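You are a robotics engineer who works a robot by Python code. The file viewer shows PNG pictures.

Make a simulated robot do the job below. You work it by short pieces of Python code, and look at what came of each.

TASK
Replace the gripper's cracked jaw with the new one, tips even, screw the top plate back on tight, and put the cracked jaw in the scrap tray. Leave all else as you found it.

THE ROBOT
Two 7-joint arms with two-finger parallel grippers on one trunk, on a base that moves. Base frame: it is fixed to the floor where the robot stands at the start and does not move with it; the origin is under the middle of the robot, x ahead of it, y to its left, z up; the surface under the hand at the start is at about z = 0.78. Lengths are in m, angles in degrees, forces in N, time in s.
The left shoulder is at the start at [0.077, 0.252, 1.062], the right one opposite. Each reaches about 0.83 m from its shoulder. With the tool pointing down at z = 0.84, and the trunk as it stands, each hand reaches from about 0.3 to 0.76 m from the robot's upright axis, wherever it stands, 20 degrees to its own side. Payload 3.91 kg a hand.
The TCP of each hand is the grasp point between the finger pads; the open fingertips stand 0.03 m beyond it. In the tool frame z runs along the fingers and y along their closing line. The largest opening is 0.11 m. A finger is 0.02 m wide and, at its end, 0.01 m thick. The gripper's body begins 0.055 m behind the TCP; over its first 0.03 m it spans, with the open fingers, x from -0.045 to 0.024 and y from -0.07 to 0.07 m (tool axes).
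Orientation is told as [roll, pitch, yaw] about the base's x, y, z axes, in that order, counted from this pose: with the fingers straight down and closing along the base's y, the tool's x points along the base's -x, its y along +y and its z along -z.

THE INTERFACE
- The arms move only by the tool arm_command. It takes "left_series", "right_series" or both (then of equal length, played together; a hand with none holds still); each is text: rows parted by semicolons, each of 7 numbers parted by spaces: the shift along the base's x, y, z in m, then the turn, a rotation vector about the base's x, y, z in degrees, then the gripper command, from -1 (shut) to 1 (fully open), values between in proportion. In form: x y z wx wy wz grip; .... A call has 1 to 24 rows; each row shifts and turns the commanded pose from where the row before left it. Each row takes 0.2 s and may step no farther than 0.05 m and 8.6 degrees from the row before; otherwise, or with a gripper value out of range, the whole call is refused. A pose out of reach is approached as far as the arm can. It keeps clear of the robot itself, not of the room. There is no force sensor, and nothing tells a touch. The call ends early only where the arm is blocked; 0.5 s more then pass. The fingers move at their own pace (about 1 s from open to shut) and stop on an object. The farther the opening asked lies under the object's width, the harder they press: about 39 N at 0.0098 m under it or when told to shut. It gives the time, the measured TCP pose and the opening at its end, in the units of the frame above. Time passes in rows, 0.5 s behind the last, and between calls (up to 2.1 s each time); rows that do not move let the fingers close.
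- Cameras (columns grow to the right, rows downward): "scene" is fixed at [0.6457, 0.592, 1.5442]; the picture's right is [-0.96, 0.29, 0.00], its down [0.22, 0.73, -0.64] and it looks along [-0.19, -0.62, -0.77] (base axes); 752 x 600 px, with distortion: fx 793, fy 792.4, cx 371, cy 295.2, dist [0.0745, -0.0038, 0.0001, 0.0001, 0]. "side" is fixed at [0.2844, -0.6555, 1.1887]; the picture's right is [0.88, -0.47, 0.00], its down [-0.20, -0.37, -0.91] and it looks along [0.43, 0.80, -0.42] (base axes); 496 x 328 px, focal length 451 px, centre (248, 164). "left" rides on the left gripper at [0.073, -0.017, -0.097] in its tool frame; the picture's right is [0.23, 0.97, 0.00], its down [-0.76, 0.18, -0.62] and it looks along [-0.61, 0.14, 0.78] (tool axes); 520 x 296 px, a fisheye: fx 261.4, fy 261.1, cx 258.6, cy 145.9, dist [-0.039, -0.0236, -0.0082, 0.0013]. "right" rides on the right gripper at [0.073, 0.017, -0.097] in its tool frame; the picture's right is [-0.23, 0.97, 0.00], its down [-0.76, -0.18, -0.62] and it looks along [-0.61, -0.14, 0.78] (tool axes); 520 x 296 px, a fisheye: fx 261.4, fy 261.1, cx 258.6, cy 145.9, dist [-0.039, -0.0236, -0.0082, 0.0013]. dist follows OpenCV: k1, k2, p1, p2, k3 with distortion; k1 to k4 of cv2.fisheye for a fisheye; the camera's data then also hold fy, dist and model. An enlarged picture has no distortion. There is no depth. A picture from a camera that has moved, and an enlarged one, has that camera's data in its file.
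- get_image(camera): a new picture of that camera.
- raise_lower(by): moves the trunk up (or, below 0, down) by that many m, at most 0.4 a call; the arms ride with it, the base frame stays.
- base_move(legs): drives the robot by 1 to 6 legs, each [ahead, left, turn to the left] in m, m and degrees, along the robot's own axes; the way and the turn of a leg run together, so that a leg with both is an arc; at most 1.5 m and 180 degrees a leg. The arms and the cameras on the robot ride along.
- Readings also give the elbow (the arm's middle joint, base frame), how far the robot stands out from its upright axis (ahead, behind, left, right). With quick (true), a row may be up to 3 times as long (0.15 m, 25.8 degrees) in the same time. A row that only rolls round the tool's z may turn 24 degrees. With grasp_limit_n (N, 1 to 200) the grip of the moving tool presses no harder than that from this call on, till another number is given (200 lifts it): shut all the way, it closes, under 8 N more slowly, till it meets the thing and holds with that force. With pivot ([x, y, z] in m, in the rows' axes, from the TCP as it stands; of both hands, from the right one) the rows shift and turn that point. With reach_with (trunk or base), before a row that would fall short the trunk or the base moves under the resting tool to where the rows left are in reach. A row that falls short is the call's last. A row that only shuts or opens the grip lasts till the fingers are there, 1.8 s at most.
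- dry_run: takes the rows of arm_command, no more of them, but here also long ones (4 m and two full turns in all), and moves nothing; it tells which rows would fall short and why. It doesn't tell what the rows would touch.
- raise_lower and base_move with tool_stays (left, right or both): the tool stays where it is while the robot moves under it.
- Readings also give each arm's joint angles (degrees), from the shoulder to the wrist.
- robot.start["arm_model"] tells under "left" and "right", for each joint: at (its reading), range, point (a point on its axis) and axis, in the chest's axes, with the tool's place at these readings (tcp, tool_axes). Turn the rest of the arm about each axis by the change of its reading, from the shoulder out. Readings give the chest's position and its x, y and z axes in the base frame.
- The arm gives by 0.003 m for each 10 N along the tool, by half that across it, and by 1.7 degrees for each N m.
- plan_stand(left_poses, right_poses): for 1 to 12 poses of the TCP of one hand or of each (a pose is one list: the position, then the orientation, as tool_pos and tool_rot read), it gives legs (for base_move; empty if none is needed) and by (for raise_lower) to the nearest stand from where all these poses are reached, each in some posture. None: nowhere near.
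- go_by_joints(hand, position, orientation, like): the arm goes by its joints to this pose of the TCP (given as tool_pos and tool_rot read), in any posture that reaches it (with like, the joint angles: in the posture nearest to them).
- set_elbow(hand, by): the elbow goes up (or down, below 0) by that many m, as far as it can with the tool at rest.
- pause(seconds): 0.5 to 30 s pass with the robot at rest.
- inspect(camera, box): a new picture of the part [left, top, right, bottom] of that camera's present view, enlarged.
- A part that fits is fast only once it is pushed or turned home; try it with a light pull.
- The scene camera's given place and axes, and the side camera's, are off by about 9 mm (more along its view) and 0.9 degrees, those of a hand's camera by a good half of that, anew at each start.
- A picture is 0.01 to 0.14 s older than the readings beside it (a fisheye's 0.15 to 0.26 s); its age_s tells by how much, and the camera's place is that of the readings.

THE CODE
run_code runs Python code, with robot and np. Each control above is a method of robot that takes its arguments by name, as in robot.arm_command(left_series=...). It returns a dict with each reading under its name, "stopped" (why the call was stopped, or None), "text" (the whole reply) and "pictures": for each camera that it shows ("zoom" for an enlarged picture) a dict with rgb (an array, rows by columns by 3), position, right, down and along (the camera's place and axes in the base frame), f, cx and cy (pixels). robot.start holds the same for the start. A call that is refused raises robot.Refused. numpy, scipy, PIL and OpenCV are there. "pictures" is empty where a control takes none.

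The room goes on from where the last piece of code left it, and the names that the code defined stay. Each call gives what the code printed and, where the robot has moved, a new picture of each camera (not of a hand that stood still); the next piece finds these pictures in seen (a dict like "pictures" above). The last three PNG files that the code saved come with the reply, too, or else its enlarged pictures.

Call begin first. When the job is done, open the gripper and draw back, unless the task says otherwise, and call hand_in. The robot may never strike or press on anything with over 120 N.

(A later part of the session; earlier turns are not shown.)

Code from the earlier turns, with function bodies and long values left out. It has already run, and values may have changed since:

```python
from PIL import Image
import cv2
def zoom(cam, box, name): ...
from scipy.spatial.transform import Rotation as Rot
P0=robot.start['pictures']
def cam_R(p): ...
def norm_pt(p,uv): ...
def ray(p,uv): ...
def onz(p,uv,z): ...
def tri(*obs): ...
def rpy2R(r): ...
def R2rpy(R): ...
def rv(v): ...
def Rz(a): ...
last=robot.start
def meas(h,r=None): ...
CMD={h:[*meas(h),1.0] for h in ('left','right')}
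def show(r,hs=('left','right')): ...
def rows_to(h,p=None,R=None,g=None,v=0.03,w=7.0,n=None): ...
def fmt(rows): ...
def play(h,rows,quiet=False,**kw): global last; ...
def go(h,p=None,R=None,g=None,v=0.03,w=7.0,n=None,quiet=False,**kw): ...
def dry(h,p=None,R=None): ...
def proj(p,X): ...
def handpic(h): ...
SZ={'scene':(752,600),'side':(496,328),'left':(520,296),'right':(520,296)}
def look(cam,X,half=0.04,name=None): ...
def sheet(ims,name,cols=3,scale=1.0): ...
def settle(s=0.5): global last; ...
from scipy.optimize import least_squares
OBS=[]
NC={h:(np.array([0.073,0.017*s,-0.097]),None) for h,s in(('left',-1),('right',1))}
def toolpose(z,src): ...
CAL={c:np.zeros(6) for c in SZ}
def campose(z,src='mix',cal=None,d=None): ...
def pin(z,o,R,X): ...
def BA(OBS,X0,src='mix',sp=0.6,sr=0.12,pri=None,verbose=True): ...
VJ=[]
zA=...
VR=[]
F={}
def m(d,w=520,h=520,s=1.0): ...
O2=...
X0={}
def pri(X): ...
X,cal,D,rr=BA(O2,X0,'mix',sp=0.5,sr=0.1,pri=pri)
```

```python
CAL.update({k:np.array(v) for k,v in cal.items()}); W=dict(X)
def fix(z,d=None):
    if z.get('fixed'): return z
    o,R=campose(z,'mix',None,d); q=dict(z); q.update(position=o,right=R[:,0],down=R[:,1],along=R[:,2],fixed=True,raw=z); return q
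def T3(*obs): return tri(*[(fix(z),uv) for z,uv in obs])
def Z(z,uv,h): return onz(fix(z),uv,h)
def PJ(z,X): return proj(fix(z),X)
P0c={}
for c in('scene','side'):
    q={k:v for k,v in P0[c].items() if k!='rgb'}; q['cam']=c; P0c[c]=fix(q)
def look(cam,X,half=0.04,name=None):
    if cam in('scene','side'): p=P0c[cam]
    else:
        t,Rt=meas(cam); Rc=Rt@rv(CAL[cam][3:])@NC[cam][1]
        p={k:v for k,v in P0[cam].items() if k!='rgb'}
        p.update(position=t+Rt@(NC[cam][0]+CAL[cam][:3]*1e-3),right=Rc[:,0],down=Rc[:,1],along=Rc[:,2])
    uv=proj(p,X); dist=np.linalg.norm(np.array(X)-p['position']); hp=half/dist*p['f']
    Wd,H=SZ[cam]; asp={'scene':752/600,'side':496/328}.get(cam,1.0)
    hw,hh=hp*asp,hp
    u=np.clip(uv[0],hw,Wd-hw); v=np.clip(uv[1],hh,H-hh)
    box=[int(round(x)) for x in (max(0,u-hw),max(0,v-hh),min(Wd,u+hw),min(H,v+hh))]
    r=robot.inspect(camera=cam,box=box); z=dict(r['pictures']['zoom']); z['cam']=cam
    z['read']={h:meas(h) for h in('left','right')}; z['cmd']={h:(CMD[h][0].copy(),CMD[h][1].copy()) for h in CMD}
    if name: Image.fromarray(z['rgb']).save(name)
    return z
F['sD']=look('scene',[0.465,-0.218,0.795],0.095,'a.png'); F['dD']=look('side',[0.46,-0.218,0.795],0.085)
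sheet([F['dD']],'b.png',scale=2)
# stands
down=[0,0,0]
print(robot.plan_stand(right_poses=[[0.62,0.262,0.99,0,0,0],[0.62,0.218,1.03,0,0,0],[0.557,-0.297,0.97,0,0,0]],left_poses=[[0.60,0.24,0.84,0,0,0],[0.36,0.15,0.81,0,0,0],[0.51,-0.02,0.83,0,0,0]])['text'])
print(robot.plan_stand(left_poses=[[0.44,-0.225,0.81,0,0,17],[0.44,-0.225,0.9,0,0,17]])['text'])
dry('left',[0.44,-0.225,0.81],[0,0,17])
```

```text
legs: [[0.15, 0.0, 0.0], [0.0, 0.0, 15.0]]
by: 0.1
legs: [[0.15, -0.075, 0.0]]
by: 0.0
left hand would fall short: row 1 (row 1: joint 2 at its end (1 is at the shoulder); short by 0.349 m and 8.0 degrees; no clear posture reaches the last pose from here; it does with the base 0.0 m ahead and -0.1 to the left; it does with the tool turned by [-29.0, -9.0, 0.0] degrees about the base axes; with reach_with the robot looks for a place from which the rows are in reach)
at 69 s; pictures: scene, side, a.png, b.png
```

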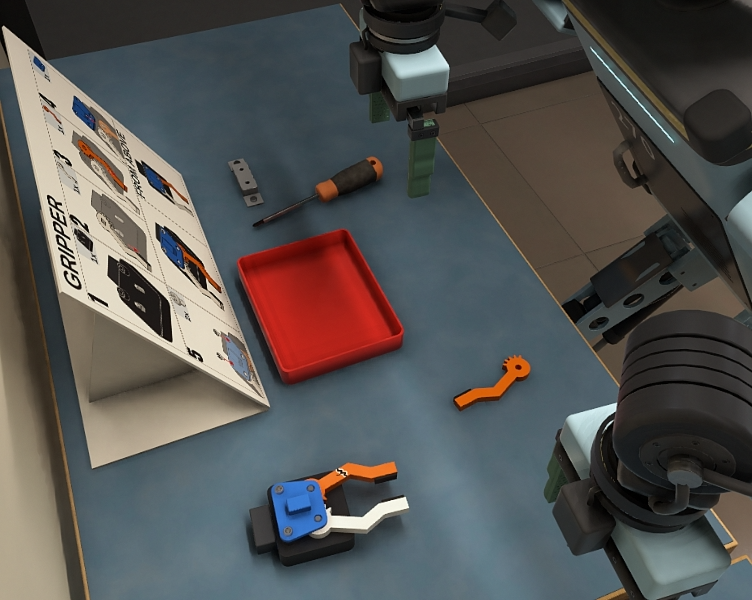

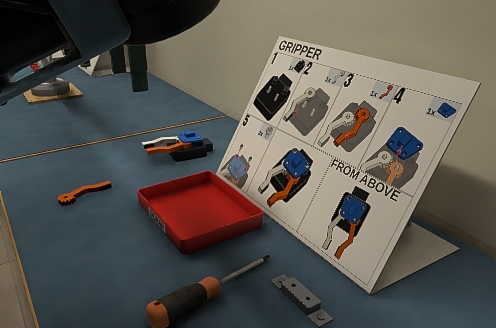

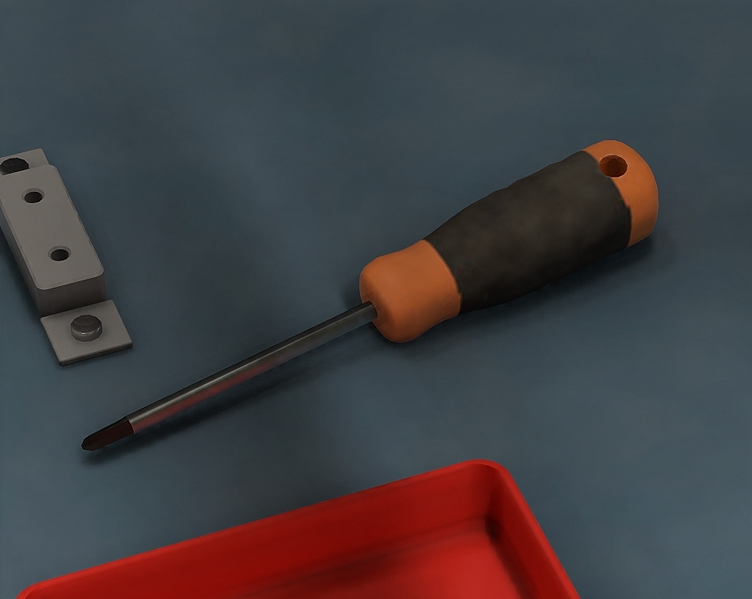

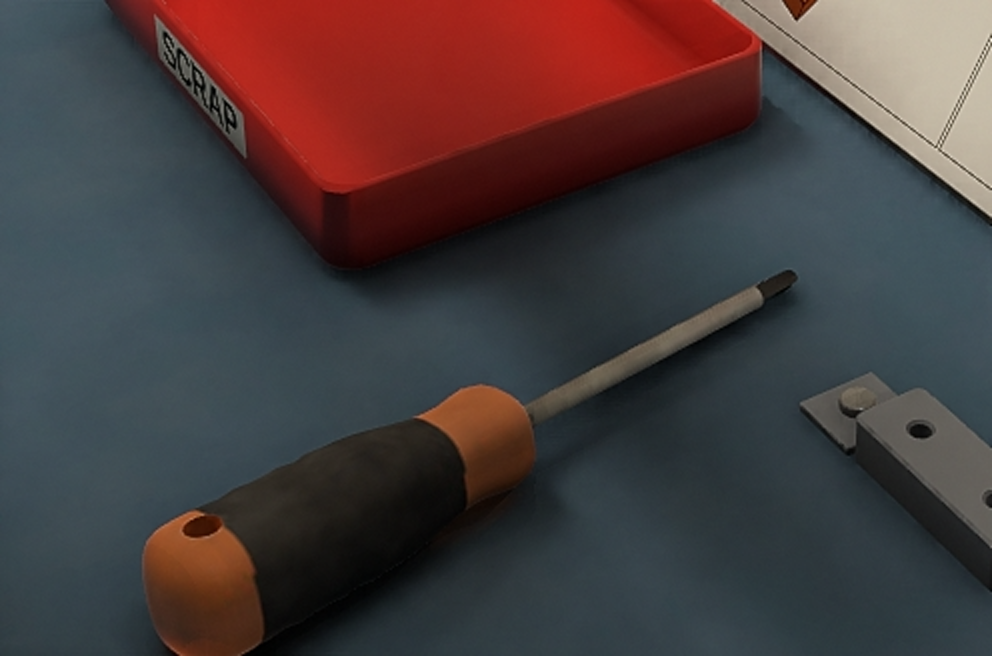

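```python
def h2(uv,s=2): return ((uv[0]+.5)/s-.5,(uv[1]+.5)/s-.5)
tip=T3((F['sD'],(82,445)),(F['dD'],h2((797,274)))); print('tip',tip)
root=T3((F['sD'],(373,311)),(F['dD'],h2((519,421)))); print('root',root)
def axis_from(views):
    N=[];O=[]
    for z,a,b in views:
        o,d1=ray(fix(z),a);_,d2=ray(fix(z),b); n=np.cross(d1,d2); N.append(n/np.linalg.norm(n));O.append(o)
    N=np.array(N); d=np.linalg.svd(N)[2][-1]
    p=np.linalg.lstsq(N,np.array([n@o for n,o in zip(N,O)]),rcond=1e-2)[0]
    return p,d
tipP=tip[0]; ax=(root[0]-tipP); print(np.linalg.norm(ax)); ax/=np.linalg.norm(ax); print(ax, np.degrees(np.arctan2(-ax[1],-ax[0])),np.degrees(np.arcsin(ax[2])))
ims=[]
for z in (F['sD'],VR[4],VR[5],F['dD']):
    im=z['rgb'].copy()
    for s in np.arange(0,0.231,0.01):
        u=PJ(z,tipP+ax*s); cv2.circle(im,(int(round(u[0])),int(round(u[1]))),2,(0,255,0) if round(s*100)%5 else (255,255,0),-1)
    ims.append(im)
sheet(ims,'a.png',cols=2)
print('hole',T3((F['sD'],(613,165)),(F['dD'],h2((202,526))),(VR[4],(707-520,562-520)),(VR[5],(1432-1040,689-520))))
for n,uv in dict(t1=(238,262),t2=(346,231),t3=(403,333),t4=(286,372)).items(): print(n,onz(P0c['scene'],uv,0.808))
```

```text
tip (array([ 0.5647, -0.188 ,  0.7874]), [0.0001, 0.0001])
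root (array([ 0.4672, -0.2148,  0.7932]), [0.001, 0.001])
0.1013542788521671
[-0.9628 -0.2643  0.0569] 15.352437057446194 3.2639502371011915
hole (array([ 0.3807, -0.2364,  0.8134]), [0.0004, 0.0004, 0.0004, 0.0004])
t1 [ 0.5978 -0.1075  0.808 ]
t2 [ 0.4533 -0.1214  0.808 ]
t3 [0.4368 0.0599 0.808 ]
t4 [0.5793 0.0739 0.808 ]
at 69 s; pictures: a.png
```

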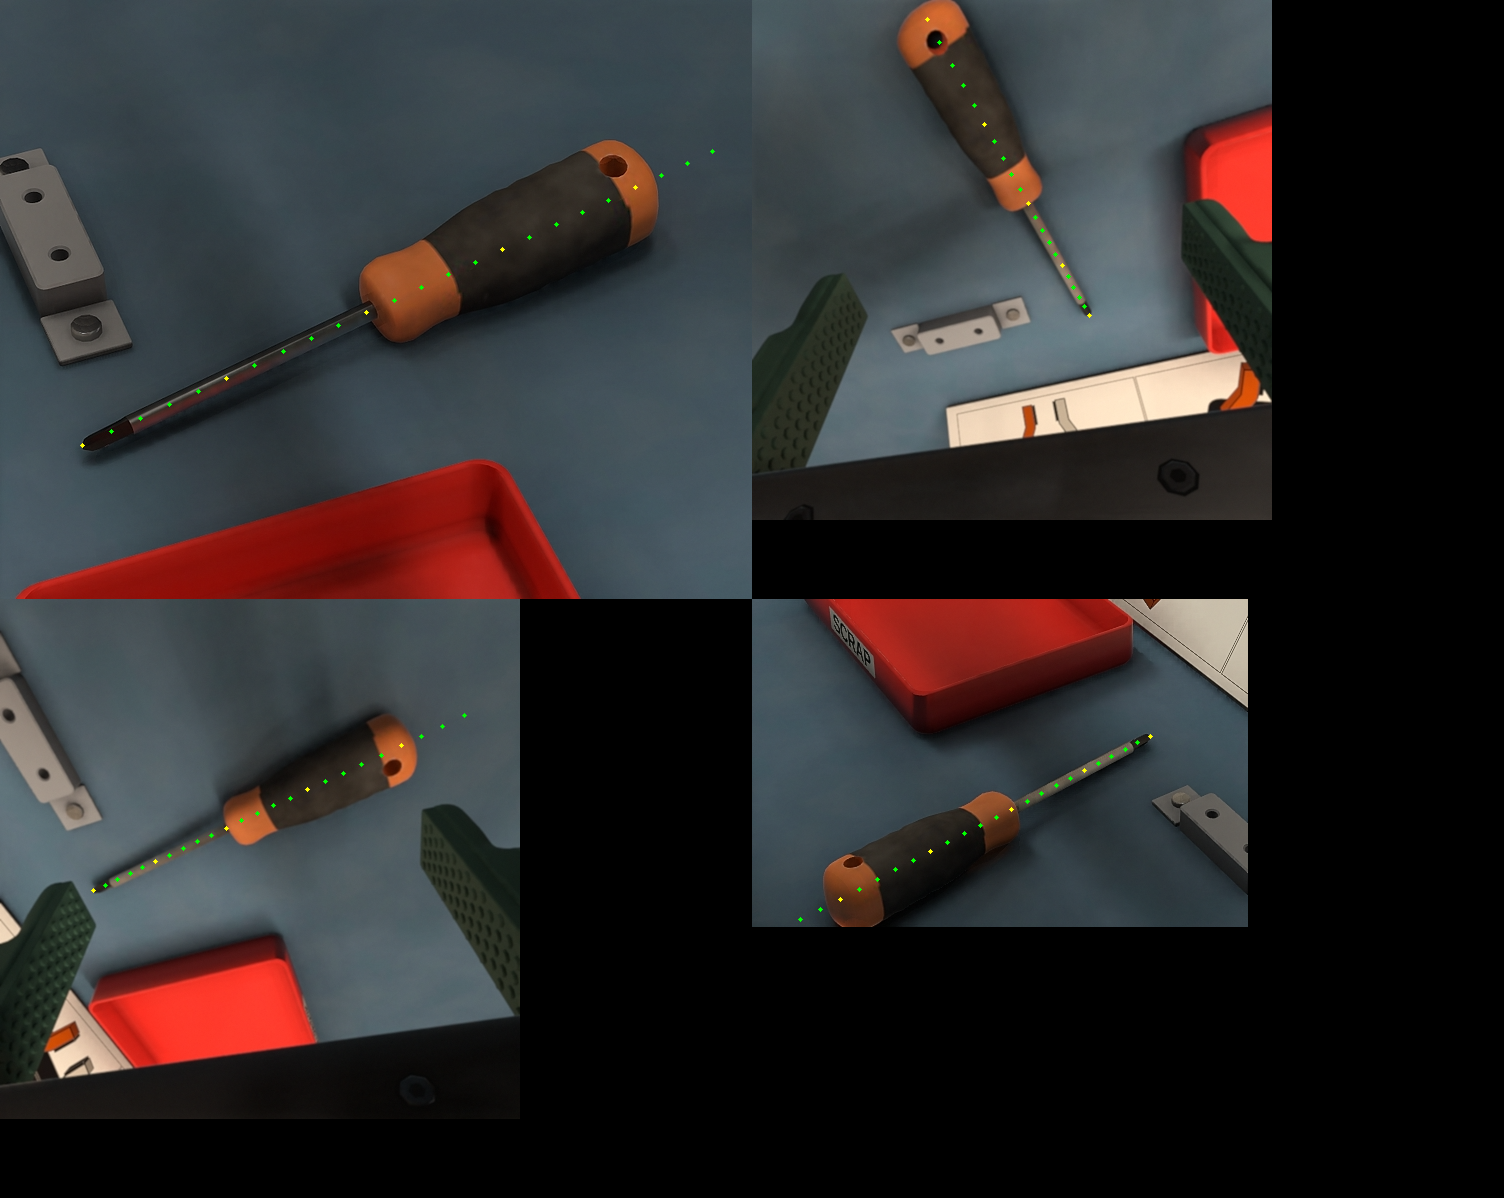

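```python
DRV0=dict(tip=tipP.copy(),ax=ax.copy())
dry('left',[0.30,0.50,0.93],[0,-25,-100])
go('left',[0.30,0.50,0.93],[0,-25,-100]); settle()
r=robot.get_image(camera='left'); zB=dict(r['pictures']['left']); zB.update(cam='left',read={'left':meas('left')})
sheet([zB],'a.png',scale=2.5)
```

```text
every row is in reach
  left [0.3009, 0.501, 0.9296] [0.2, -25.3, -100.2] open 0.1102 q [-17.2, 71.3, 67.6, 112.1, 111.6, -109.8, -85.9] cmd [0.3  0.5  0.93] [   0.  -25. -100.]
at 73 s; pictures: scene, left, side, a.png
```

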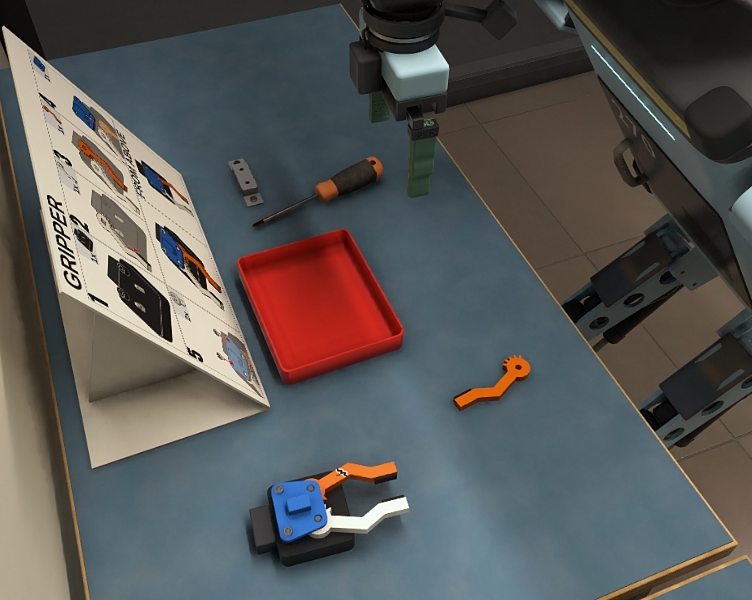

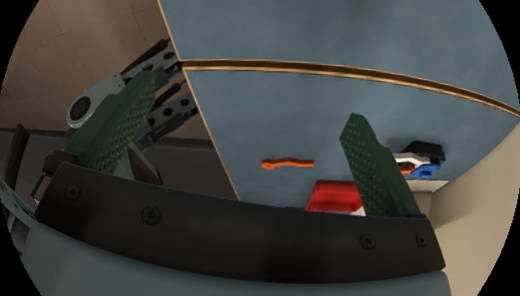

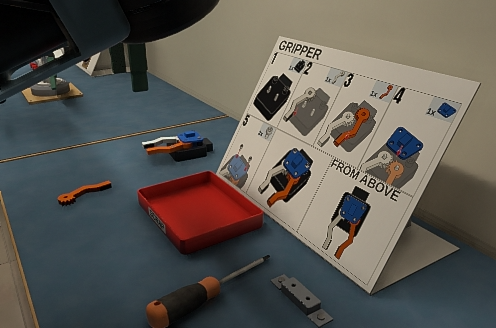

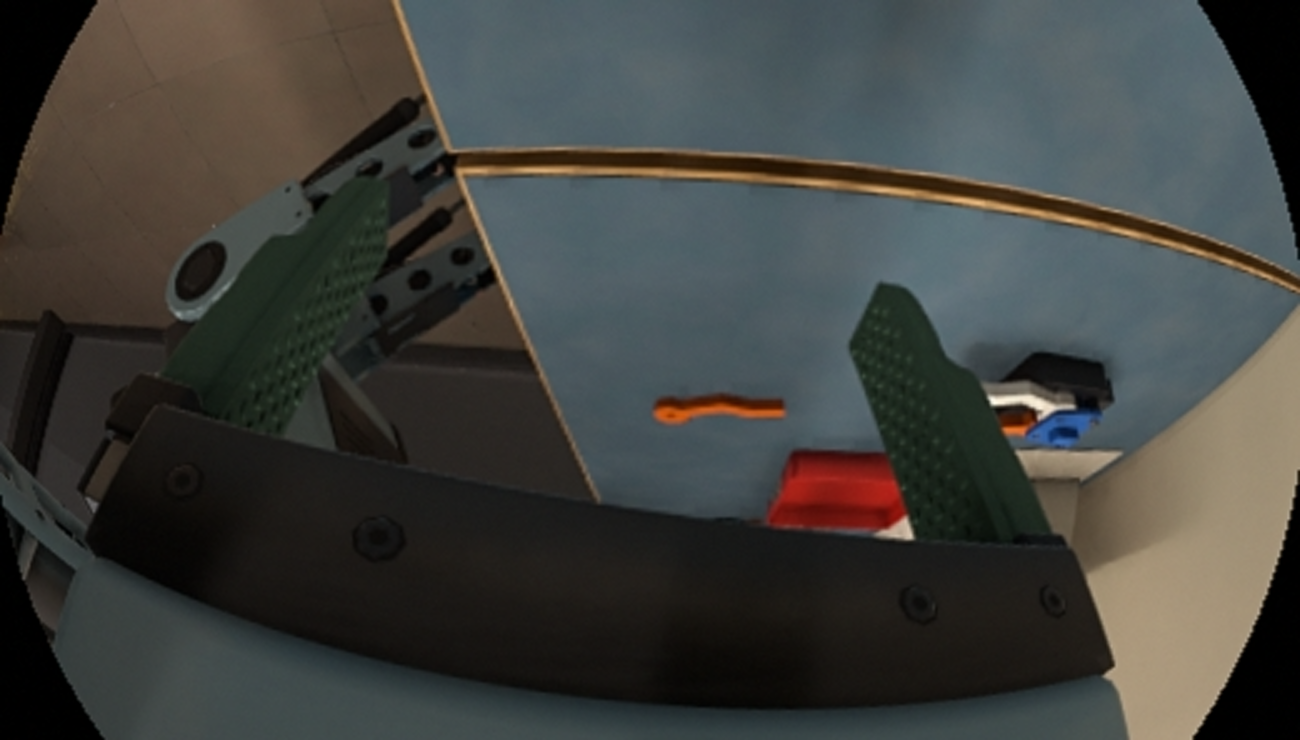

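```python
for a,b in [((598,323),(461,255)),((633,300),(418,279)),((676,437),(422,137)),((712,409),(369,168))]:
    print(T3((P0c['scene'],a),(zB,h2(b,2.5))))
print(onz(P0c['scene'],(736,543),0.782),onz(P0c['scene'],(340,5),0.782))
AM=robot.start['arm_model']
def FKc(h,q,pts=False):
    A=AM[h]; R=np.eye(3); t=np.zeros(3); P=[]
    for p,a,q0,qi in zip(A['point'],A['axis'],A['at'],q):
        p=np.array(p);a=np.array(a)/np.linalg.norm(a); P.append(R@p+t)
        Rj=rv(a*(qi-q0)); t=R@(p-Rj@p)+t; R=R@Rj
    T=np.array(A['tool_axes']).T; U,_,Vt=np.linalg.svd(T)
    out=(R@np.array(A['tcp'])+t, R@U@Vt)
    return out+(P,) if pts else out
def chest(r=None):
    r=r or last; Rc=np.array(r['chest axes']).T; U,_,Vt=np.linalg.svd(Rc); return np.array(r['chest position']),U@Vt
def FK(h,q,ch=None):
    c,Rc=ch or chest(); p,R=FKc(h,q); return c+Rc@p,Rc@R
for h in('left','right'):
    p,R=FK(h,last[h+'_joint angles']); print(p,R2rpy(R),last[h+'_tool_pos'],last[h+'_tool_rot'])
def IK(h,p,R,q0,ch=None,wm=0.02):
    R=rpy2R(R) if np.ndim(R)==1 else R
    rg=np.array(AM[h]['range']); mid=rg.mean(1); hw=(rg[:,1]-rg[:,0])/2
    def f(q):
        a,B=FK(h,q,ch)
        return np.r_[(a-p)*100,Rot.from_matrix(B@R.T).as_rotvec()*20,wm*((q-mid)/hw)**3]
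    s=least_squares(f,np.clip(q0,rg[:,0]+1,rg[:,1]-1),bounds=(rg[:,0],rg[:,1]),x_scale=30)
    c,Rc=ch or chest(); el=c+Rc@FKc(h,s.x,True)[2][3]
    return s.x.round(0),round(float(np.linalg.norm(s.fun[:6])),3),el
r=robot.raise_lower(by=0.08); last=r; print(r['text'])
```

```text
(array([ 0.029 , -0.0919,  0.4995]), [0.0007, 0.0007])
(array([-0.0204, -0.0883,  0.5455]), [0.0005, 0.0005])
(array([0.0324, 0.1417, 0.511 ]), [0.0009, 0.0009])
(array([-0.0207,  0.1315,  0.5479]), [0.0001, 0.0001])
[0.2037 0.3803 0.782 ] [ 0.295  -0.7072  0.782 ]
[0.3017 0.4999 0.9298] [   0.0477  -25.1242 -100.0714] [0.3011, 0.5006, 0.9298] [0.0, -25.2, -100.1]
[ 0.4303 -0.0014  1.0519] [-0.1047  0.0016  0.0249] [0.4296, -0.0013, 1.0508] [-0.1, 0.0, 0.2]
clock: 74.3
left_tool_pos: [0.3009, 0.4994, 1.0074]
left_tool_rot: [-0.1, -24.8, -100.0]
left_opening: 0.1102
left_joint angles: [-3.6, 70.6, 53.6, 110.6, 108.2, -115.2, -83.0]
left_elbow: [0.0374, 0.5737, 1.0496]
right_tool_pos: [0.4308, 0.0008, 1.1298]
right_tool_rot: [-0.1, 0.2, 0.0]
right_opening: 0.1101
right_joint angles: [124.2, 9.1, -66.8, 93.6, 99.9, -113.8, 88.1]
right_elbow: [0.3925, -0.2753, 1.1947]
trunk travel left (down, up): [-0.401, 0.114]
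robot x, y, heading: [-0.0003, -0.0013, 0.1]
stands out: [0.484, 0.291, 0.663, 0.343]
chest position: [0.0461, 0.001, 1.1464]
chest axes: [[0.8929, -0.0001, -0.4502], [0.0, 1.0, -0.0001], [0.4502, 0.0001, 0.8929]]
at 74 s; pictures: scene, right, left, side
```

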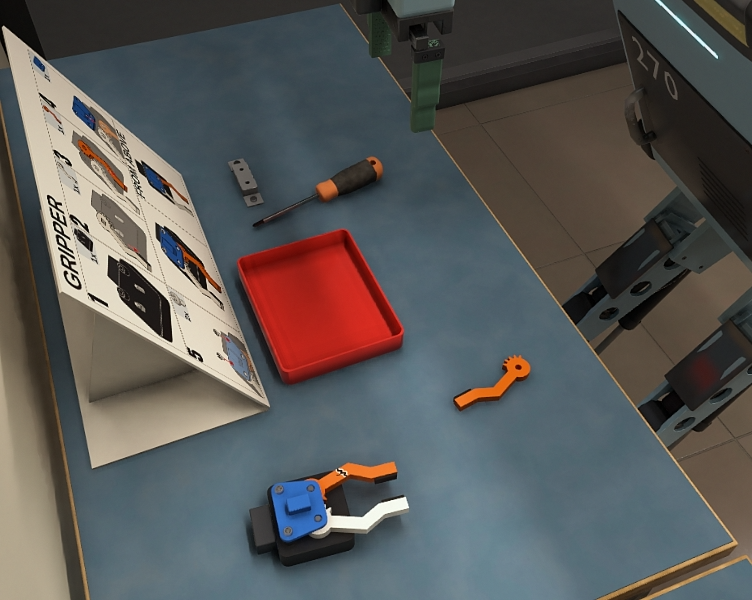

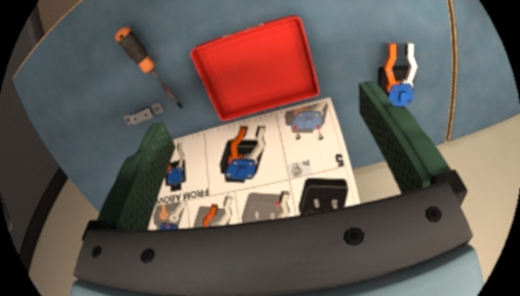

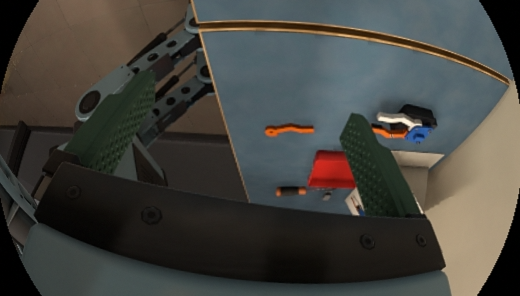

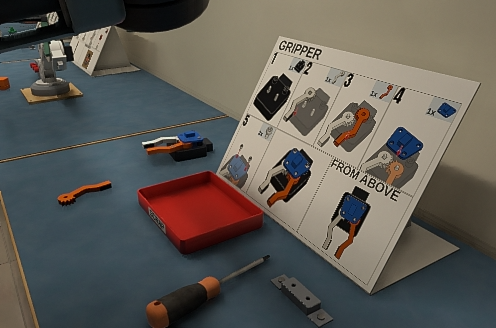

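```python
def resync(*hs):
    for h in hs or ('left','right'):
        p,R=meas(h); CMD[h][0]=p; CMD[h][1]=R
last=robot.raise_lower(by=-0.08); settle(); resync()
dry('left',[0.02,0.52,0.90],[0,0,-40])
go('left',[0.15,0.52,0.93],[0,0,-60])
go('left',[0.02,0.52,0.90],[0,0,-40])
dry('left',[0.02,0.52,0.72],[0,0,-40])
```

```text
every row is in reach
  left [0.1499, 0.5196, 0.9303] [0.1, 0.6, -59.8] open 0.1102 q [-41.0, 43.9, 98.5, 138.6, 96.7, -112.3, -57.0] cmd [0.15 0.52 0.93] [ -0.   0. -60.]
  left [0.0221, 0.5202, 0.9001] [0.1, 0.3, -40.2] open 0.1102 q [-49.5, 14.3, 97.2, 140.5, 91.5, -102.2, -65.8] cmd [0.02 0.52 0.9 ] [  0.   0. -40.]
every row is in reach
at 80 s; pictures: scene, right, left, side
```

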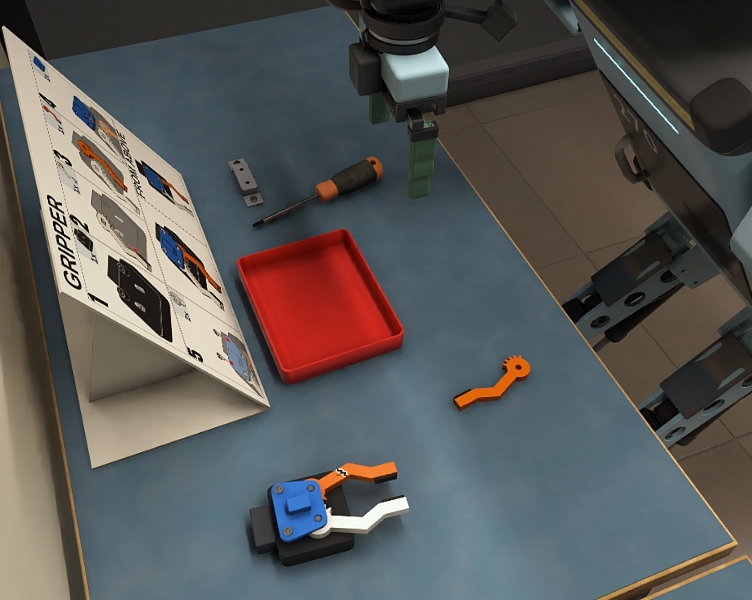

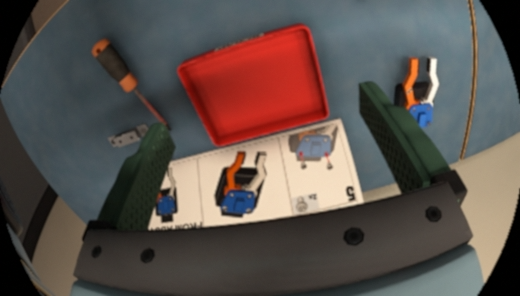

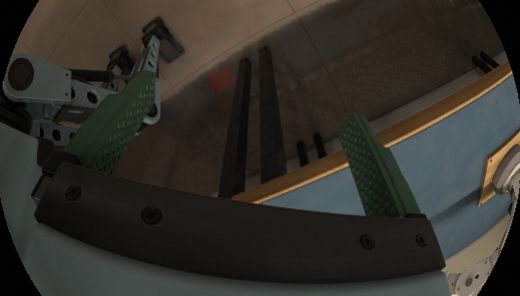

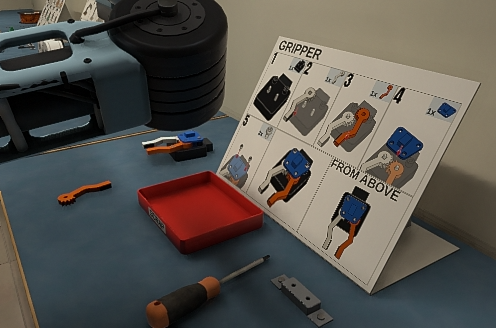

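```python
zB2=dict(seen['left']); zB2.update(cam='left',read={'left':meas('left')})
sheet([(np.clip((zB2['rgb']/255.)**0.6,0,1)*255).astype(np.uint8)],'a.png',scale=2.5)
print('leg',Z(zB2,(244,60),0),'leg2',Z(zB2,(265,48),0),'toe',Z(zB2,(180,55),0.02),'knee',Z(zB2,(160,112),0.42))
CH0=chest()
def chest_at(x,y,hd,up=0):
    pitch=32.3-up/0.075*5.55; c=np.array([0.0599-0.0138*up/0.075,0,1.0726+up])
    return np.array([x,y,0])+Rz(hd)@c, Rz(hd)@rv([0,pitch,0])
qR=[122,45,-86,100,90,-93,60]; qL=[-34,137,70,100,100,-78,50]; qL2=[122,45,-86,100,-90,-93,-60]
print(FK('left',qL2,CH0))
for st in [(0.10,0.03,20,0.0),(0.10,0.05,25,0.05),(0.08,0.05,30,0.08),(0.10,0.10,15,0.08)]:
    ch=chest_at(*st); print('stand',st)
    for nm,p in [('sL',[0.62,0.262,0.99]),('sLup',[0.62,0.262,1.03]),('h1',[0.557,-0.297,0.97])]:
        print('  R',nm,*IK('right',p,[0,0,0],qR,ch))
    for nm,p,R in [('plate',[0.605,0.24,0.85],[0,0,0]),('jaw',[0.35,0.15,0.81],[0,0,0]),('tray',[0.51,0.0,0.84],[0,0,0])]:
        print('  L',nm,*IK('left',p,R,qL,ch))
```

```text
leg [0.2475 0.3456 0.    ] leg2 [0.2398 0.4429 0.    ] toe [0.0948 0.1373 0.02  ] knee [0.1421 0.1658 0.42  ]
(array([0.5182, 0.2496, 1.2802]), array([[-0.9933,  0.0828, -0.0802],
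       [-0.0901, -0.9917,  0.0921],
       [-0.0719,  0.0987,  0.9925]]))
stand (0.1, 0.03, 20, 0.0)
  R sL [136.  -1. -91.  60. 103. -96.  82.] 0.0 [ 0.5488 -0.0359  1.1417]
  R sLup [140.  -3. -90.  56. 105. -99.  80.] 0.0 [ 0.5391 -0.0304  1.1633]
  R h1 [ 65. 117. -28. 128. 112. -82.  43.] 0.0 [ 0.3132 -0.4836  1.1915]
  L plate [-61. 147.  90. 104.  85. -73.  51.] 8.231 [0.3097 0.5406 1.0428]
  L jaw [-66. 147.  83. 141.  75. -76.  89.] 6.11 [0.3067 0.5397 1.0155]
  L tray [-66. 147.  87. 128.  76. -54.  76.] 20.084 [0.3071 0.5397 1.0177]
stand (0.1, 0.05, 25, 0.05)
  R sL [129.  11. -94.  75. 100. -91.  88.] 0.0 [ 0.5803 -0.0439  1.1697]
  R sLup [133.  11. -93.  73. 103. -94.  87.] 0.0 [ 0.5744 -0.0421  1.1932]
  R h1 [ 79. 120. -55. 130. 104. -77.  39.] 0.0 [ 0.3045 -0.4641  1.2197]
  L plate [-66. 147.  83. 107.  81. -59.  50.] 13.146 [0.2559 0.5732 1.0857]
  L jaw [-66. 147.  71. 138.  69. -61.  83.] 9.968 [0.2542 0.5737 1.0794]
  L tray [-66. 147.  78. 128.  73. -43.  74.] 24.85 [0.2553 0.5733 1.0829]
stand (0.08, 0.05, 30, 0.08)
  R sL [124.  19. -95.  77.  97. -89.  88.] 0.0 [ 0.5794 -0.044   1.1817]
  R sLup [128.  18. -95.  76. 101. -92.  87.] 0.0 [ 0.5753 -0.0431  1.2059]
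  R h1 [ 81. 123. -67. 128. 100. -73.  37.] 0.0 [ 0.3038 -0.453   1.2426]
  L plate [-66. 147.  77. 107.  80. -47.  47.] 18.419 [0.1854 0.5828 1.1246]
  L jaw [-66. 147.  65. 134.  67. -51.  76.] 13.124 [0.1834 0.5836 1.119 ]
  L tray [-66. 147.  73. 128.  71. -37.  70.] 28.959 [0.1849 0.583  1.1228]
stand (0.1, 0.1, 15, 0.08)
  R sL [123.   5. -94.  71.  98. -89.  82.] 0.0 [ 0.5458 -0.0376  1.182 ]
  R sLup [128.   4. -93.  70. 101. -91.  81.] 0.0 [ 0.5414 -0.0362  1.2069]
  R h1 [ 48. 110. -32. 120. 102. -73.  34.] 0.0 [ 0.2959 -0.4376  1.2457]
  L plate [-66. 147.  77. 105.  82. -58.  59.] 10.265 [0.3397 0.5874 1.1246]
  L jaw [-66. 147.  63. 138.  65. -54.  95.] 11.164 [0.3376 0.5889 1.1181]
  L tray [-66. 147.  73. 126.  73. -41.  82.] 24.302 [0.3392 0.5877 1.1228]
at 80 s; pictures: a.png
```

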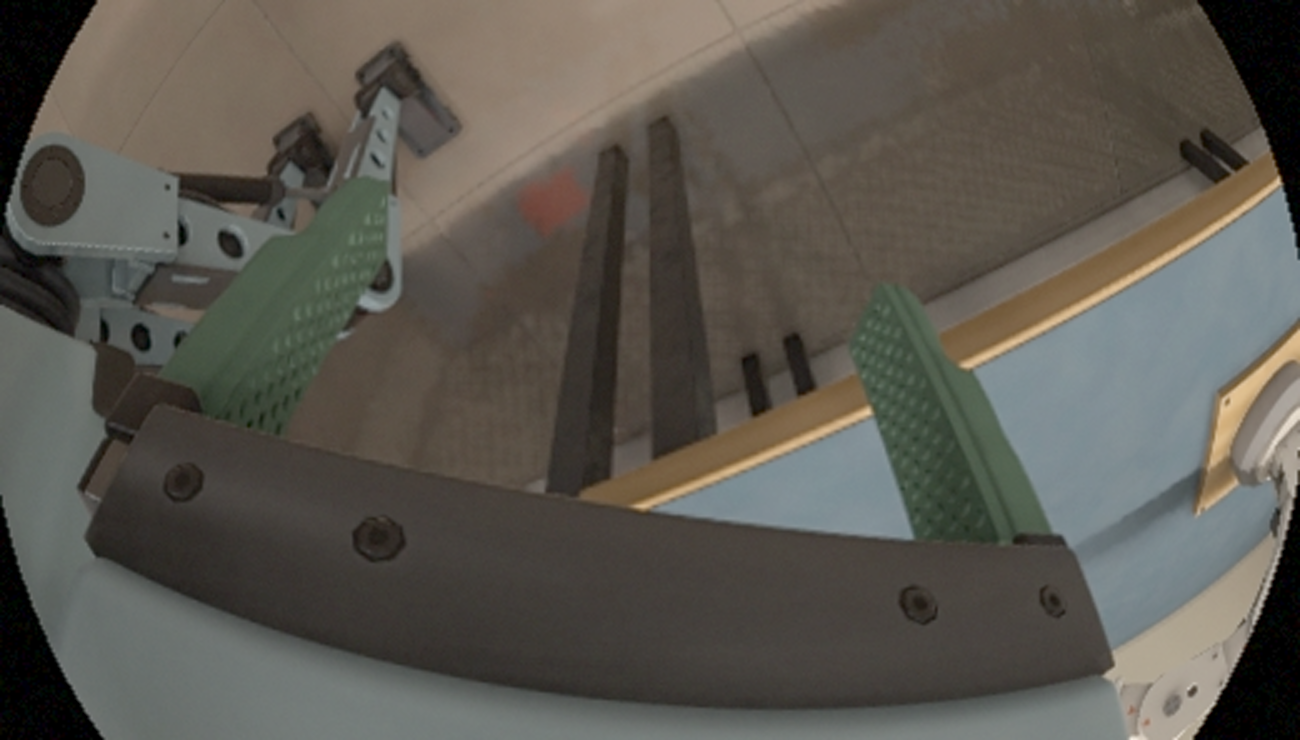

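```python
qL=list(qR)
for st in [(0.10,0.05,15,0.0),(0.10,0.05,15,0.05),(0.12,0.06,12,0.05),(0.12,0.08,10,0.05),(0.12,0.03,18,0.05)]:
    ch=chest_at(*st); print('stand',st,'knee',np.array([st[0],st[1],0])+Rz(st[2])@[0.15,0.18,0])
    for nm,p in [('sL',[0.62,0.262,0.99]),('sLup',[0.62,0.262,1.03]),('h1',[0.557,-0.297,0.97])]:
        print('  R',nm,*IK('right',p,[0,0,0],qR,ch))
    for nm,p,R in [('plate',[0.605,0.24,0.85],[0,0,0]),('jaw',[0.35,0.15,0.81],[0,0,0]),('tray',[0.51,0.0,0.84],[0,0,0]),('hold',[0.56,0.24,0.81],[0,30,180])]:
        print('  L',nm,*IK('left',p,R,qL,ch))
for st in [(0.05,-0.1,-15,0.0),(0.08,-0.05,-20,0.0),(0.1,-0.15,0,0.0)]:
    ch=chest_at(*st); print('stand',st)
    for yaw in(15,195): print('  L pick',*IK('left',[0.45,-0.22,0.81],[0,0,yaw],qL,ch))
```

```text
stand (0.1, 0.05, 15, 0.0) knee [0.1983 0.2627 0.    ]
  R sL [136.  -6. -90.  57. 103. -96.  79.] 0.0 [ 0.5311 -0.031   1.141 ]
  R sLup [140.  -7. -89.  53. 105. -99.  76.] 0.0 [ 0.5212 -0.0247  1.1624]
  R h1 [ 51. 115. -15. 124. 112. -81.  40.] 0.0 [ 0.3056 -0.4726  1.1955]
  L plate [123.  19. -95.  88.  91. -86.  55.] 0.0 [0.403  0.4722 1.0631]
  L jaw [ 121.   14. -102.  136.   80.  -82.  108.] 0.0 [0.4143 0.4482 1.0469]
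  L tray [121. -12. -95.  86.  89. -85.  83.] 0.0 [0.4428 0.3002 1.0547]
  L hold [ 146.   23. -147.  116.  164.   18.  159.] 10.976 [0.365  0.5029 1.1627]
stand (0.1, 0.05, 15, 0.05) knee [0.1983 0.2627 0.    ]
  R sL [127.  -5. -92.  58.  99. -92.  78.] 0.0 [ 0.5288 -0.0324  1.1628]
  R sLup [132.  -6. -91.  55. 102. -95.  77.] 0.0 [ 0.5222 -0.0288  1.1861]
  R h1 [ 41. 111. -17. 125. 105. -76.  42.] 0.0 [ 0.3162 -0.4774  1.229 ]
  L plate [113.  17. -95.  84.  86. -83.  53.] 0.0 [0.3963 0.4637 1.081 ]
  L jaw [ 109.   15. -106.  132.   71.  -83.  104.] 0.0 [0.3977 0.4508 1.0501]
  L tray [110. -12. -96.  83.  83. -84.  81.] 0.0 [0.4309 0.2964 1.0637]
  L hold [ 133.   23. -147.  114.  164.   28.  153.] 10.094 [0.3693 0.5033 1.164 ]
stand (0.12, 0.06, 12, 0.05) knee [0.2293 0.2673 0.    ]
  R sL [128.  -7. -92.  61. 100. -92.  80.] 0.0 [ 0.5396 -0.0356  1.1653]
  R sLup [132.  -8. -91.  59. 103. -95.  79.] 0.0 [ 0.533  -0.0325  1.189 ]
  R h1 [ 38. 111. -13. 126. 105. -75.  42.] 0.0 [ 0.3154 -0.476   1.2297]
  L plate [114.  23. -96.  93.  85. -82.  59.] 0.0 [0.4234 0.4858 1.0832]
  L jaw [ 108.   15. -107.  136.   69.  -84.  112.] 0.0 [0.4382 0.4423 1.0453]
  L tray [111. -10. -97.  88.  83. -84.  87.] 0.0 [0.4648 0.3032 1.0662]
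  L hold [ 129.   29. -147.  123.  164.   42.  145.] 10.423 [0.3952 0.5276 1.1414]
stand (0.12, 0.08, 10, 0.05) knee [0.2365 0.2833 0.    ]
  R sL [128.  -6. -92.  64. 100. -92.  80.] 0.0 [ 0.5377 -0.0352  1.1668]
  R sLup [132.  -7. -91.  61. 103. -94.  79.] 0.0 [ 0.5313 -0.0322  1.1907]
  R h1 [ 34. 111.  -9. 123. 106. -76.  39.] 0.0 [ 0.3047 -0.4611  1.2286]
  L plate [114.  23. -96.  95.  85. -82.  62.] 0.0 [0.4377 0.4957 1.0836]
  L jaw [ 108.   12. -107.  135.   69.  -84.  116.] 0.0 [0.4558 0.4366 1.0438]
  L tray [111. -11. -97.  87.  82. -84.  88.] 0.0 [0.4722 0.3043 1.065 ]
  L hold [ 128.   29. -147.  124.  164.   46.  146.] 10.76 [0.4125 0.5368 1.1368]
stand (0.12, 0.03, 18, 0.05) knee [0.207  0.2475 0.    ]
  R sL [128.  -4. -92.  62. 100. -92.  84.] 0.0 [ 0.5574 -0.0399  1.1654]
  R sLup [132.  -4. -92.  60. 103. -95.  82.] 0.0 [ 0.5508 -0.0372  1.189 ]
  R h1 [ 56. 113. -30. 132. 105. -76.  47.] 0.0 [ 0.3302 -0.4945  1.2292]
  L plate [114.  18. -96.  87.  86. -83.  52.] 0.0 [0.3932 0.4606 1.0818]
  L jaw [ 109.   16. -107.  135.   69.  -83.  103.] 0.0 [0.3928 0.4517 1.049 ]
  L tray [111. -11. -97.  88.  82. -84.  82.] 0.0 [0.4376 0.298  1.0647]
  L hold [ 132.   24. -147.  116.  164.   29.  150.] 9.744 [0.3637 0.4989 1.1632]
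stand (0.05, -0.1, -15, 0.0)
  L pick [119.  12. -98. 105.  85. -83. 124.] 0.0 [0.5198 0.0779 1.0405]
  L pick [120.  12. -98. 106.  85. -82. -56.] 0.0 [0.5199 0.0776 1.0431]
stand (0.08, -0.05, -20, 0.0)
  L pick [119.   9. -97. 104.  85. -83. 131.] 0.0 [0.5582 0.0663 1.0394]
  L pick [120.   9. -98. 104.  85. -82. -49.] 0.0 [0.5583 0.0659 1.0428]
stand (0.1, -0.15, 0, 0.0)
  L pick [119.   1. -98. 108.  85. -83. 122.] 0.0 [0.5096 0.0802 1.04  ]
  L pick [120.   1. -99. 108.  85. -83. -58.] 0.0 [0.5097 0.0798 1.0426]
at 80 s; pictures: none, as the robot has not moved
```

```python
go('left',[0.15,0.52,0.95],[0,0,-30],quiet=True)
go('left',[0.42,0.45,1.0],[0,0,0])
print(IK('left',[0.42,0.45,1.0],[0,0,0],qR))
try:
    last=robot.go_by_joints(hand='left',position=[0.42,0.45,1.0],orientation=[0,0,0],like=[130,60,-85,110,100,-100,45]); print(last['text'])
except robot.Refused as e: print('refused',e)
settle(); CMD['left'][0]=np.array([0.42,0.45,1.0]); CMD['left'][1]=rpy2R([0,0,0]); show(last)
for st in [(0.12,-0.05,-8,0.0),(0.12,-0.07,0,0.0)]:
    ch=chest_at(*st); print('stand',st)
    for yaw in(15,195):
        for z in(0.814,0.95): print('  L pick',yaw,z,*IK('left',[0.452,-0.219,z],[0,0,yaw],qL,ch))
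    print('  R park',*IK('right',[0.55,-0.45,0.95],[0,-20,0],qR,ch))
ch=chest_at(0.12,0.03,18,0.0)
def Rtool(zd,xd):
    zd=np.array(zd,float);zd/=np.linalg.norm(zd);xd=np.array(xd,float);xd=xd-zd*(xd@zd);xd/=np.linalg.norm(xd);return np.array([xd,np.cross(zd,xd),zd]).T
for az in(-72,-50,-30):
  for up in(1,-1):
    zd=Rz(az)@[1,0,0]
    print('  L present',az,up,*IK('left',np.array([0.48,0.13,0.93])-0.019*zd,Rtool(zd,[0,0,up]),[100,20,-60,100,60,-20,0],ch))
print('  R take',*IK('right',[0.48,0.13,0.98],[0,0,18],qR,ch))
```

```text
left [0.4217, 0.45, 0.9996] [0.1, 0.4, -0.3] open 0.1102 q [-51.1, 100.0, 104.7, 109.9, 98.9, -110.0, 31.4] cmd [0.42 0.45 1.  ] [ 0.  0. -0.]
(array([ 128.,   80.,  -75.,  110.,   99., -110.,   32.]), 0.0, array([0.1598, 0.5761, 1.082 ]))
clock: 90.8
left_tool_pos: [0.419, 0.4498, 1.0007]
left_tool_rot: [-0.2, -0.2, 0.0]
left_opening: 0.1102
left_joint angles: [-38.5, 99.6, 93.5, 109.8, 100.9, -109.2, 31.2]
left_elbow: [0.1583, 0.5738, 1.081]
right_tool_pos: [0.4305, 0.0006, 1.0502]
right_tool_rot: [0.0, 0.0, 0.0]
right_opening: 0.1101
right_joint angles: [130.1, 9.0, -65.4, 96.2, 100.9, -114.6, 91.3]
right_elbow: [0.4093, -0.2772, 1.108]
trunk travel left (down, up): [-0.328, 0.186]
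robot x, y, heading: [-0.0003, -0.0013, 0.1]
stands out: [0.491, 0.313, 0.641, 0.342]
chest position: [0.0621, 0.0003, 1.0634]
chest axes: [[0.8405, 0.0, -0.5418], [0.0, 1.0, 0.0], [0.5418, 0.0, 0.8405]]
  left [0.4189, 0.4497, 1.0009] [-0.2, -0.2, 0.0] open 0.1102 q [-38.4, 99.6, 93.5, 109.8, 100.9, -109.2, 31.2] cmd [0.42 0.45 1.  ] [0. 0. 0.]
  right [0.4304, 0.0006, 1.0505] [0.0, 0.0, 0.0] open 0.1101 q [130.1, 9.0, -65.4, 96.2, 100.9, -114.6, 91.3] cmd [0.4302 0.001  1.0513] [0. 0. 0.]
stand (0.12, -0.05, -8, 0.0)
  L pick 15 0.814 [119.  -7. -97.  98.  85. -84. 128.] 0.0 [0.5439 0.0738 1.0368]
  L pick 15 0.95 [137.  -6. -89.  97. 104. -88. 126.] 0.0 [0.5351 0.0782 1.1458]
  L pick 195 0.814 [119.  -7. -97.  98.  86. -84. -52.] 0.0 [0.544  0.0736 1.0391]
  L pick 195 0.95 [136.  -6. -88.  97. 104. -89. -54.] 0.0 [0.5363 0.0779 1.141 ]
  R park [118.  72. -73. 123.  83. -87.  42.] 0.0 [ 0.2459 -0.6334  1.0618]
stand (0.12, -0.07, 0, 0.0)
  L pick 15 0.814 [118. -12. -96.  95.  85. -85. 122.] 0.0 [0.5143 0.0819 1.0329]
  L pick 15 0.95 [137. -12. -88.  94. 105. -88. 120.] 0.0 [0.5055 0.0849 1.1455]
  L pick 195 0.814 [118. -12. -97.  95.  85. -85. -58.] 0.0 [0.5144 0.0817 1.0348]
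  L pick 195 0.95 [137. -12. -88.  94. 104. -88. -59.] 0.0 [0.5064 0.0848 1.1419]
  R park [108.  84. -61. 131.  84. -88.  46.] 0.0 [ 0.2601 -0.6501  1.0606]
  L present -72 1 [ 70.  44. -57. 129. -67.  25. -53.] 0.0 [0.2085 0.5493 0.8683]
  L present -72 -1 [ 50.  28. -33. 129.  95. -48. -44.] 0.0 [0.1811 0.4668 0.7839]
  L present -50 1 [ 88.  50. -87. 142. -25. -23. -98.] 0.0 [0.232  0.5771 0.9295]
  L present -50 -1 [ 51.  38. -47. 142.  38. -28.   7.] 0.0 [0.1605 0.504  0.8065]
  L present -30 1 [  31.   19.  -43.  144.    6.  -37. -172.] 1.916 [0.1035 0.3808 0.7396]
  L present -30 -1 [ 13.  -8. -27. 144.  34. -49. -39.] 1.913 [0.0549 0.212  0.7434]
  R take [139.  18. -87. 115. 108. -91.  98.] 0.0 [ 0.5901 -0.158   1.1567]
at 91 s; pictures: scene, left, side
```

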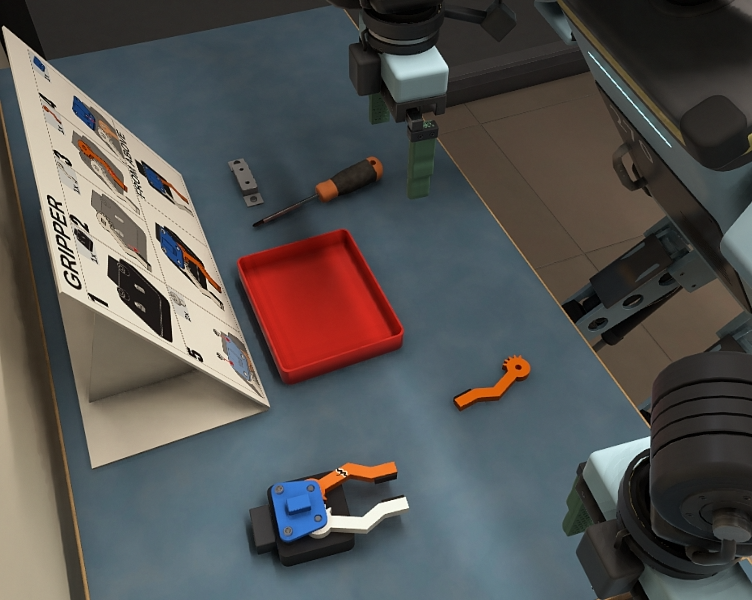

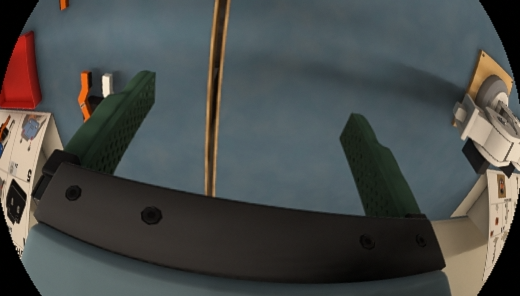

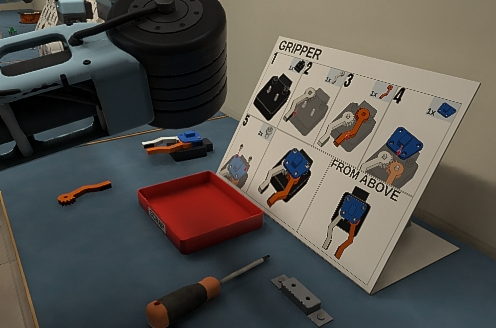

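```python
tgt=[0.42,0.48,0.95]
q,e,el=IK('left',tgt,[0,0,0],qR); print(q,e,el)
go('left',tgt,[0,0,0])
try:
    last=robot.go_by_joints(hand='left',position=tgt,orientation=[0,0,0],like=[float(x) for x in q]); print(last['text'])
except robot.Refused as e: print('refused',e)
```

```text
[ 117.   84.  -69.  109.   95. -105.   26.] 0.0 [0.1402 0.5808 1.0576]
  left [0.4199, 0.4812, 0.9493] [-0.2, -0.1, -0.1] open 0.1102 q [-41.6, 95.1, 88.6, 109.1, 96.2, -102.7, 24.8] cmd [0.42 0.48 0.95] [0. 0. 0.]
clock: 98.6
left_tool_pos: [0.4204, 0.4799, 0.9501]
left_tool_rot: [0.1, 0.2, 0.0]
left_opening: 0.1102
left_joint angles: [-53.2, 95.8, 103.3, 108.9, 96.0, -105.8, 25.6]
left_elbow: [0.142, 0.58, 1.056]
right_tool_pos: [0.4304, 0.0005, 1.0504]
right_tool_rot: [0.0, 0.0, -0.1]
right_opening: 0.1101
right_joint angles: [132.0, 8.9, -65.3, 95.5, 102.1, -114.8, 91.3]
right_elbow: [0.4067, -0.2739, 1.1067]
trunk travel left (down, up): [-0.315, 0.199]
robot x, y, heading: [-0.0003, -0.0013, 0.1]
stands out: [0.491, 0.315, 0.645, 0.342]
chest position: [0.0629, 0.0004, 1.0538]
chest axes: [[0.8355, 0.0, -0.5495], [0.0, 1.0, 0.0], [0.5495, 0.0, 0.8355]]
at 99 s; pictures: scene, left, side
```

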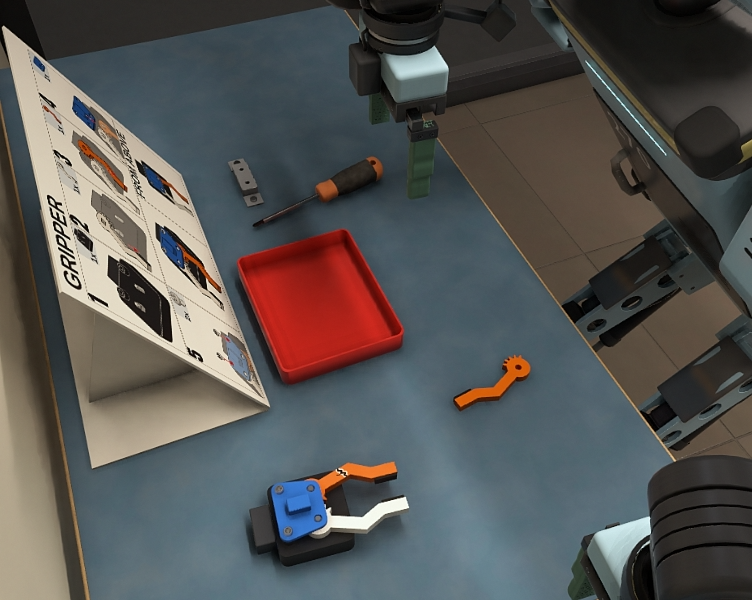

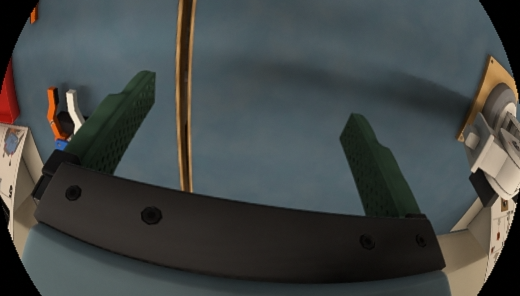

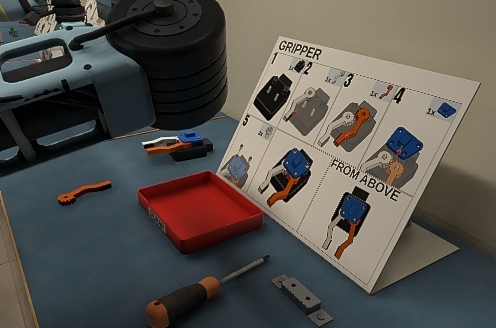

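```python
settle(); CMD['left'][0]=np.array(tgt,float); CMD['left'][1]=rpy2R([0,0,0])
go('left',[0.50,0.42,1.0],[0,-45,0])
last=robot.set_elbow(hand='left',by=-0.15); show(last,('left',)); print(last['left_elbow'])
```

```text
left [0.4982, 0.4203, 0.9991] [-0.4, -45.2, 0.6] open 0.1102 q [-51.1, 91.0, 99.7, 126.8, 70.8, -67.3, 42.0] cmd [0.5  0.42 1.  ] [  0. -45.   0.]
  left [0.4983, 0.42, 0.9986] [-0.2, -45.1, 0.4] open 0.1102 q [-51.1, 91.0, 99.7, 126.8, 70.8, -67.3, 41.9] cmd [0.5  0.42 1.  ] [  0. -45.   0.]
[0.1136, 0.5866, 1.0624]
at 101 s; pictures: scene, left, side
```

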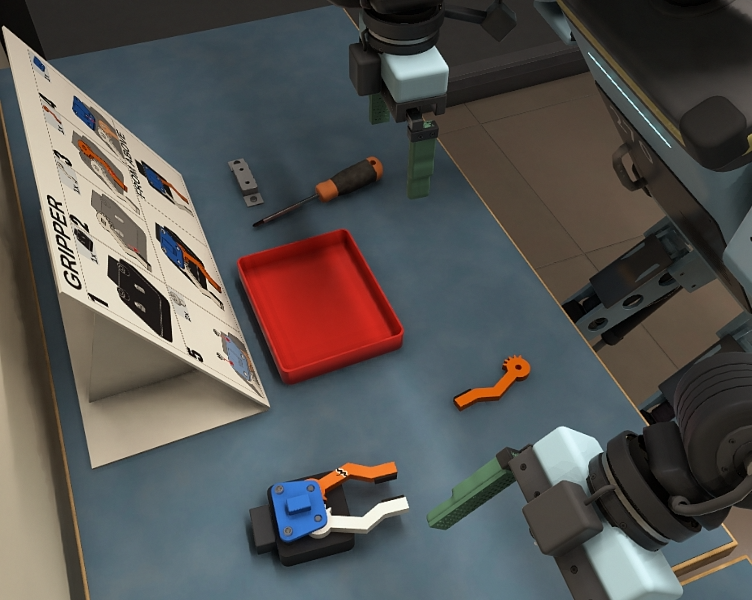

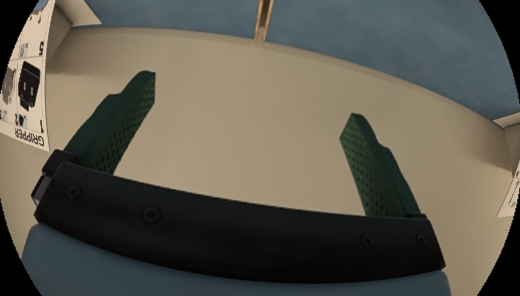

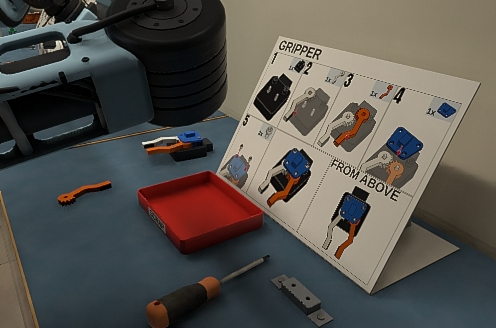

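```python
go('left',[0.42,0.52,0.99],[0,-45,0])
last=robot.set_elbow(hand='left',by=-0.15); show(last,('left',)); print(last['left_elbow'])
```

```text
left [0.4202, 0.5189, 0.9895] [-0.4, -45.2, 0.4] open 0.1102 q [-47.2, 70.0, 97.8, 125.8, 84.2, -62.3, 18.3] cmd [0.42 0.52 0.99] [  0. -45.   0.]
  left [0.4206, 0.5188, 0.9897] [-0.3, -45.0, 0.4] open 0.1102 q [28.2, 57.8, 47.7, 125.8, 69.8, -96.4, 10.4] cmd [0.42 0.52 0.99] [  0. -45.   0.]
[0.0847, 0.5451, 0.8898]
at 106 s; pictures: scene, left, side
```

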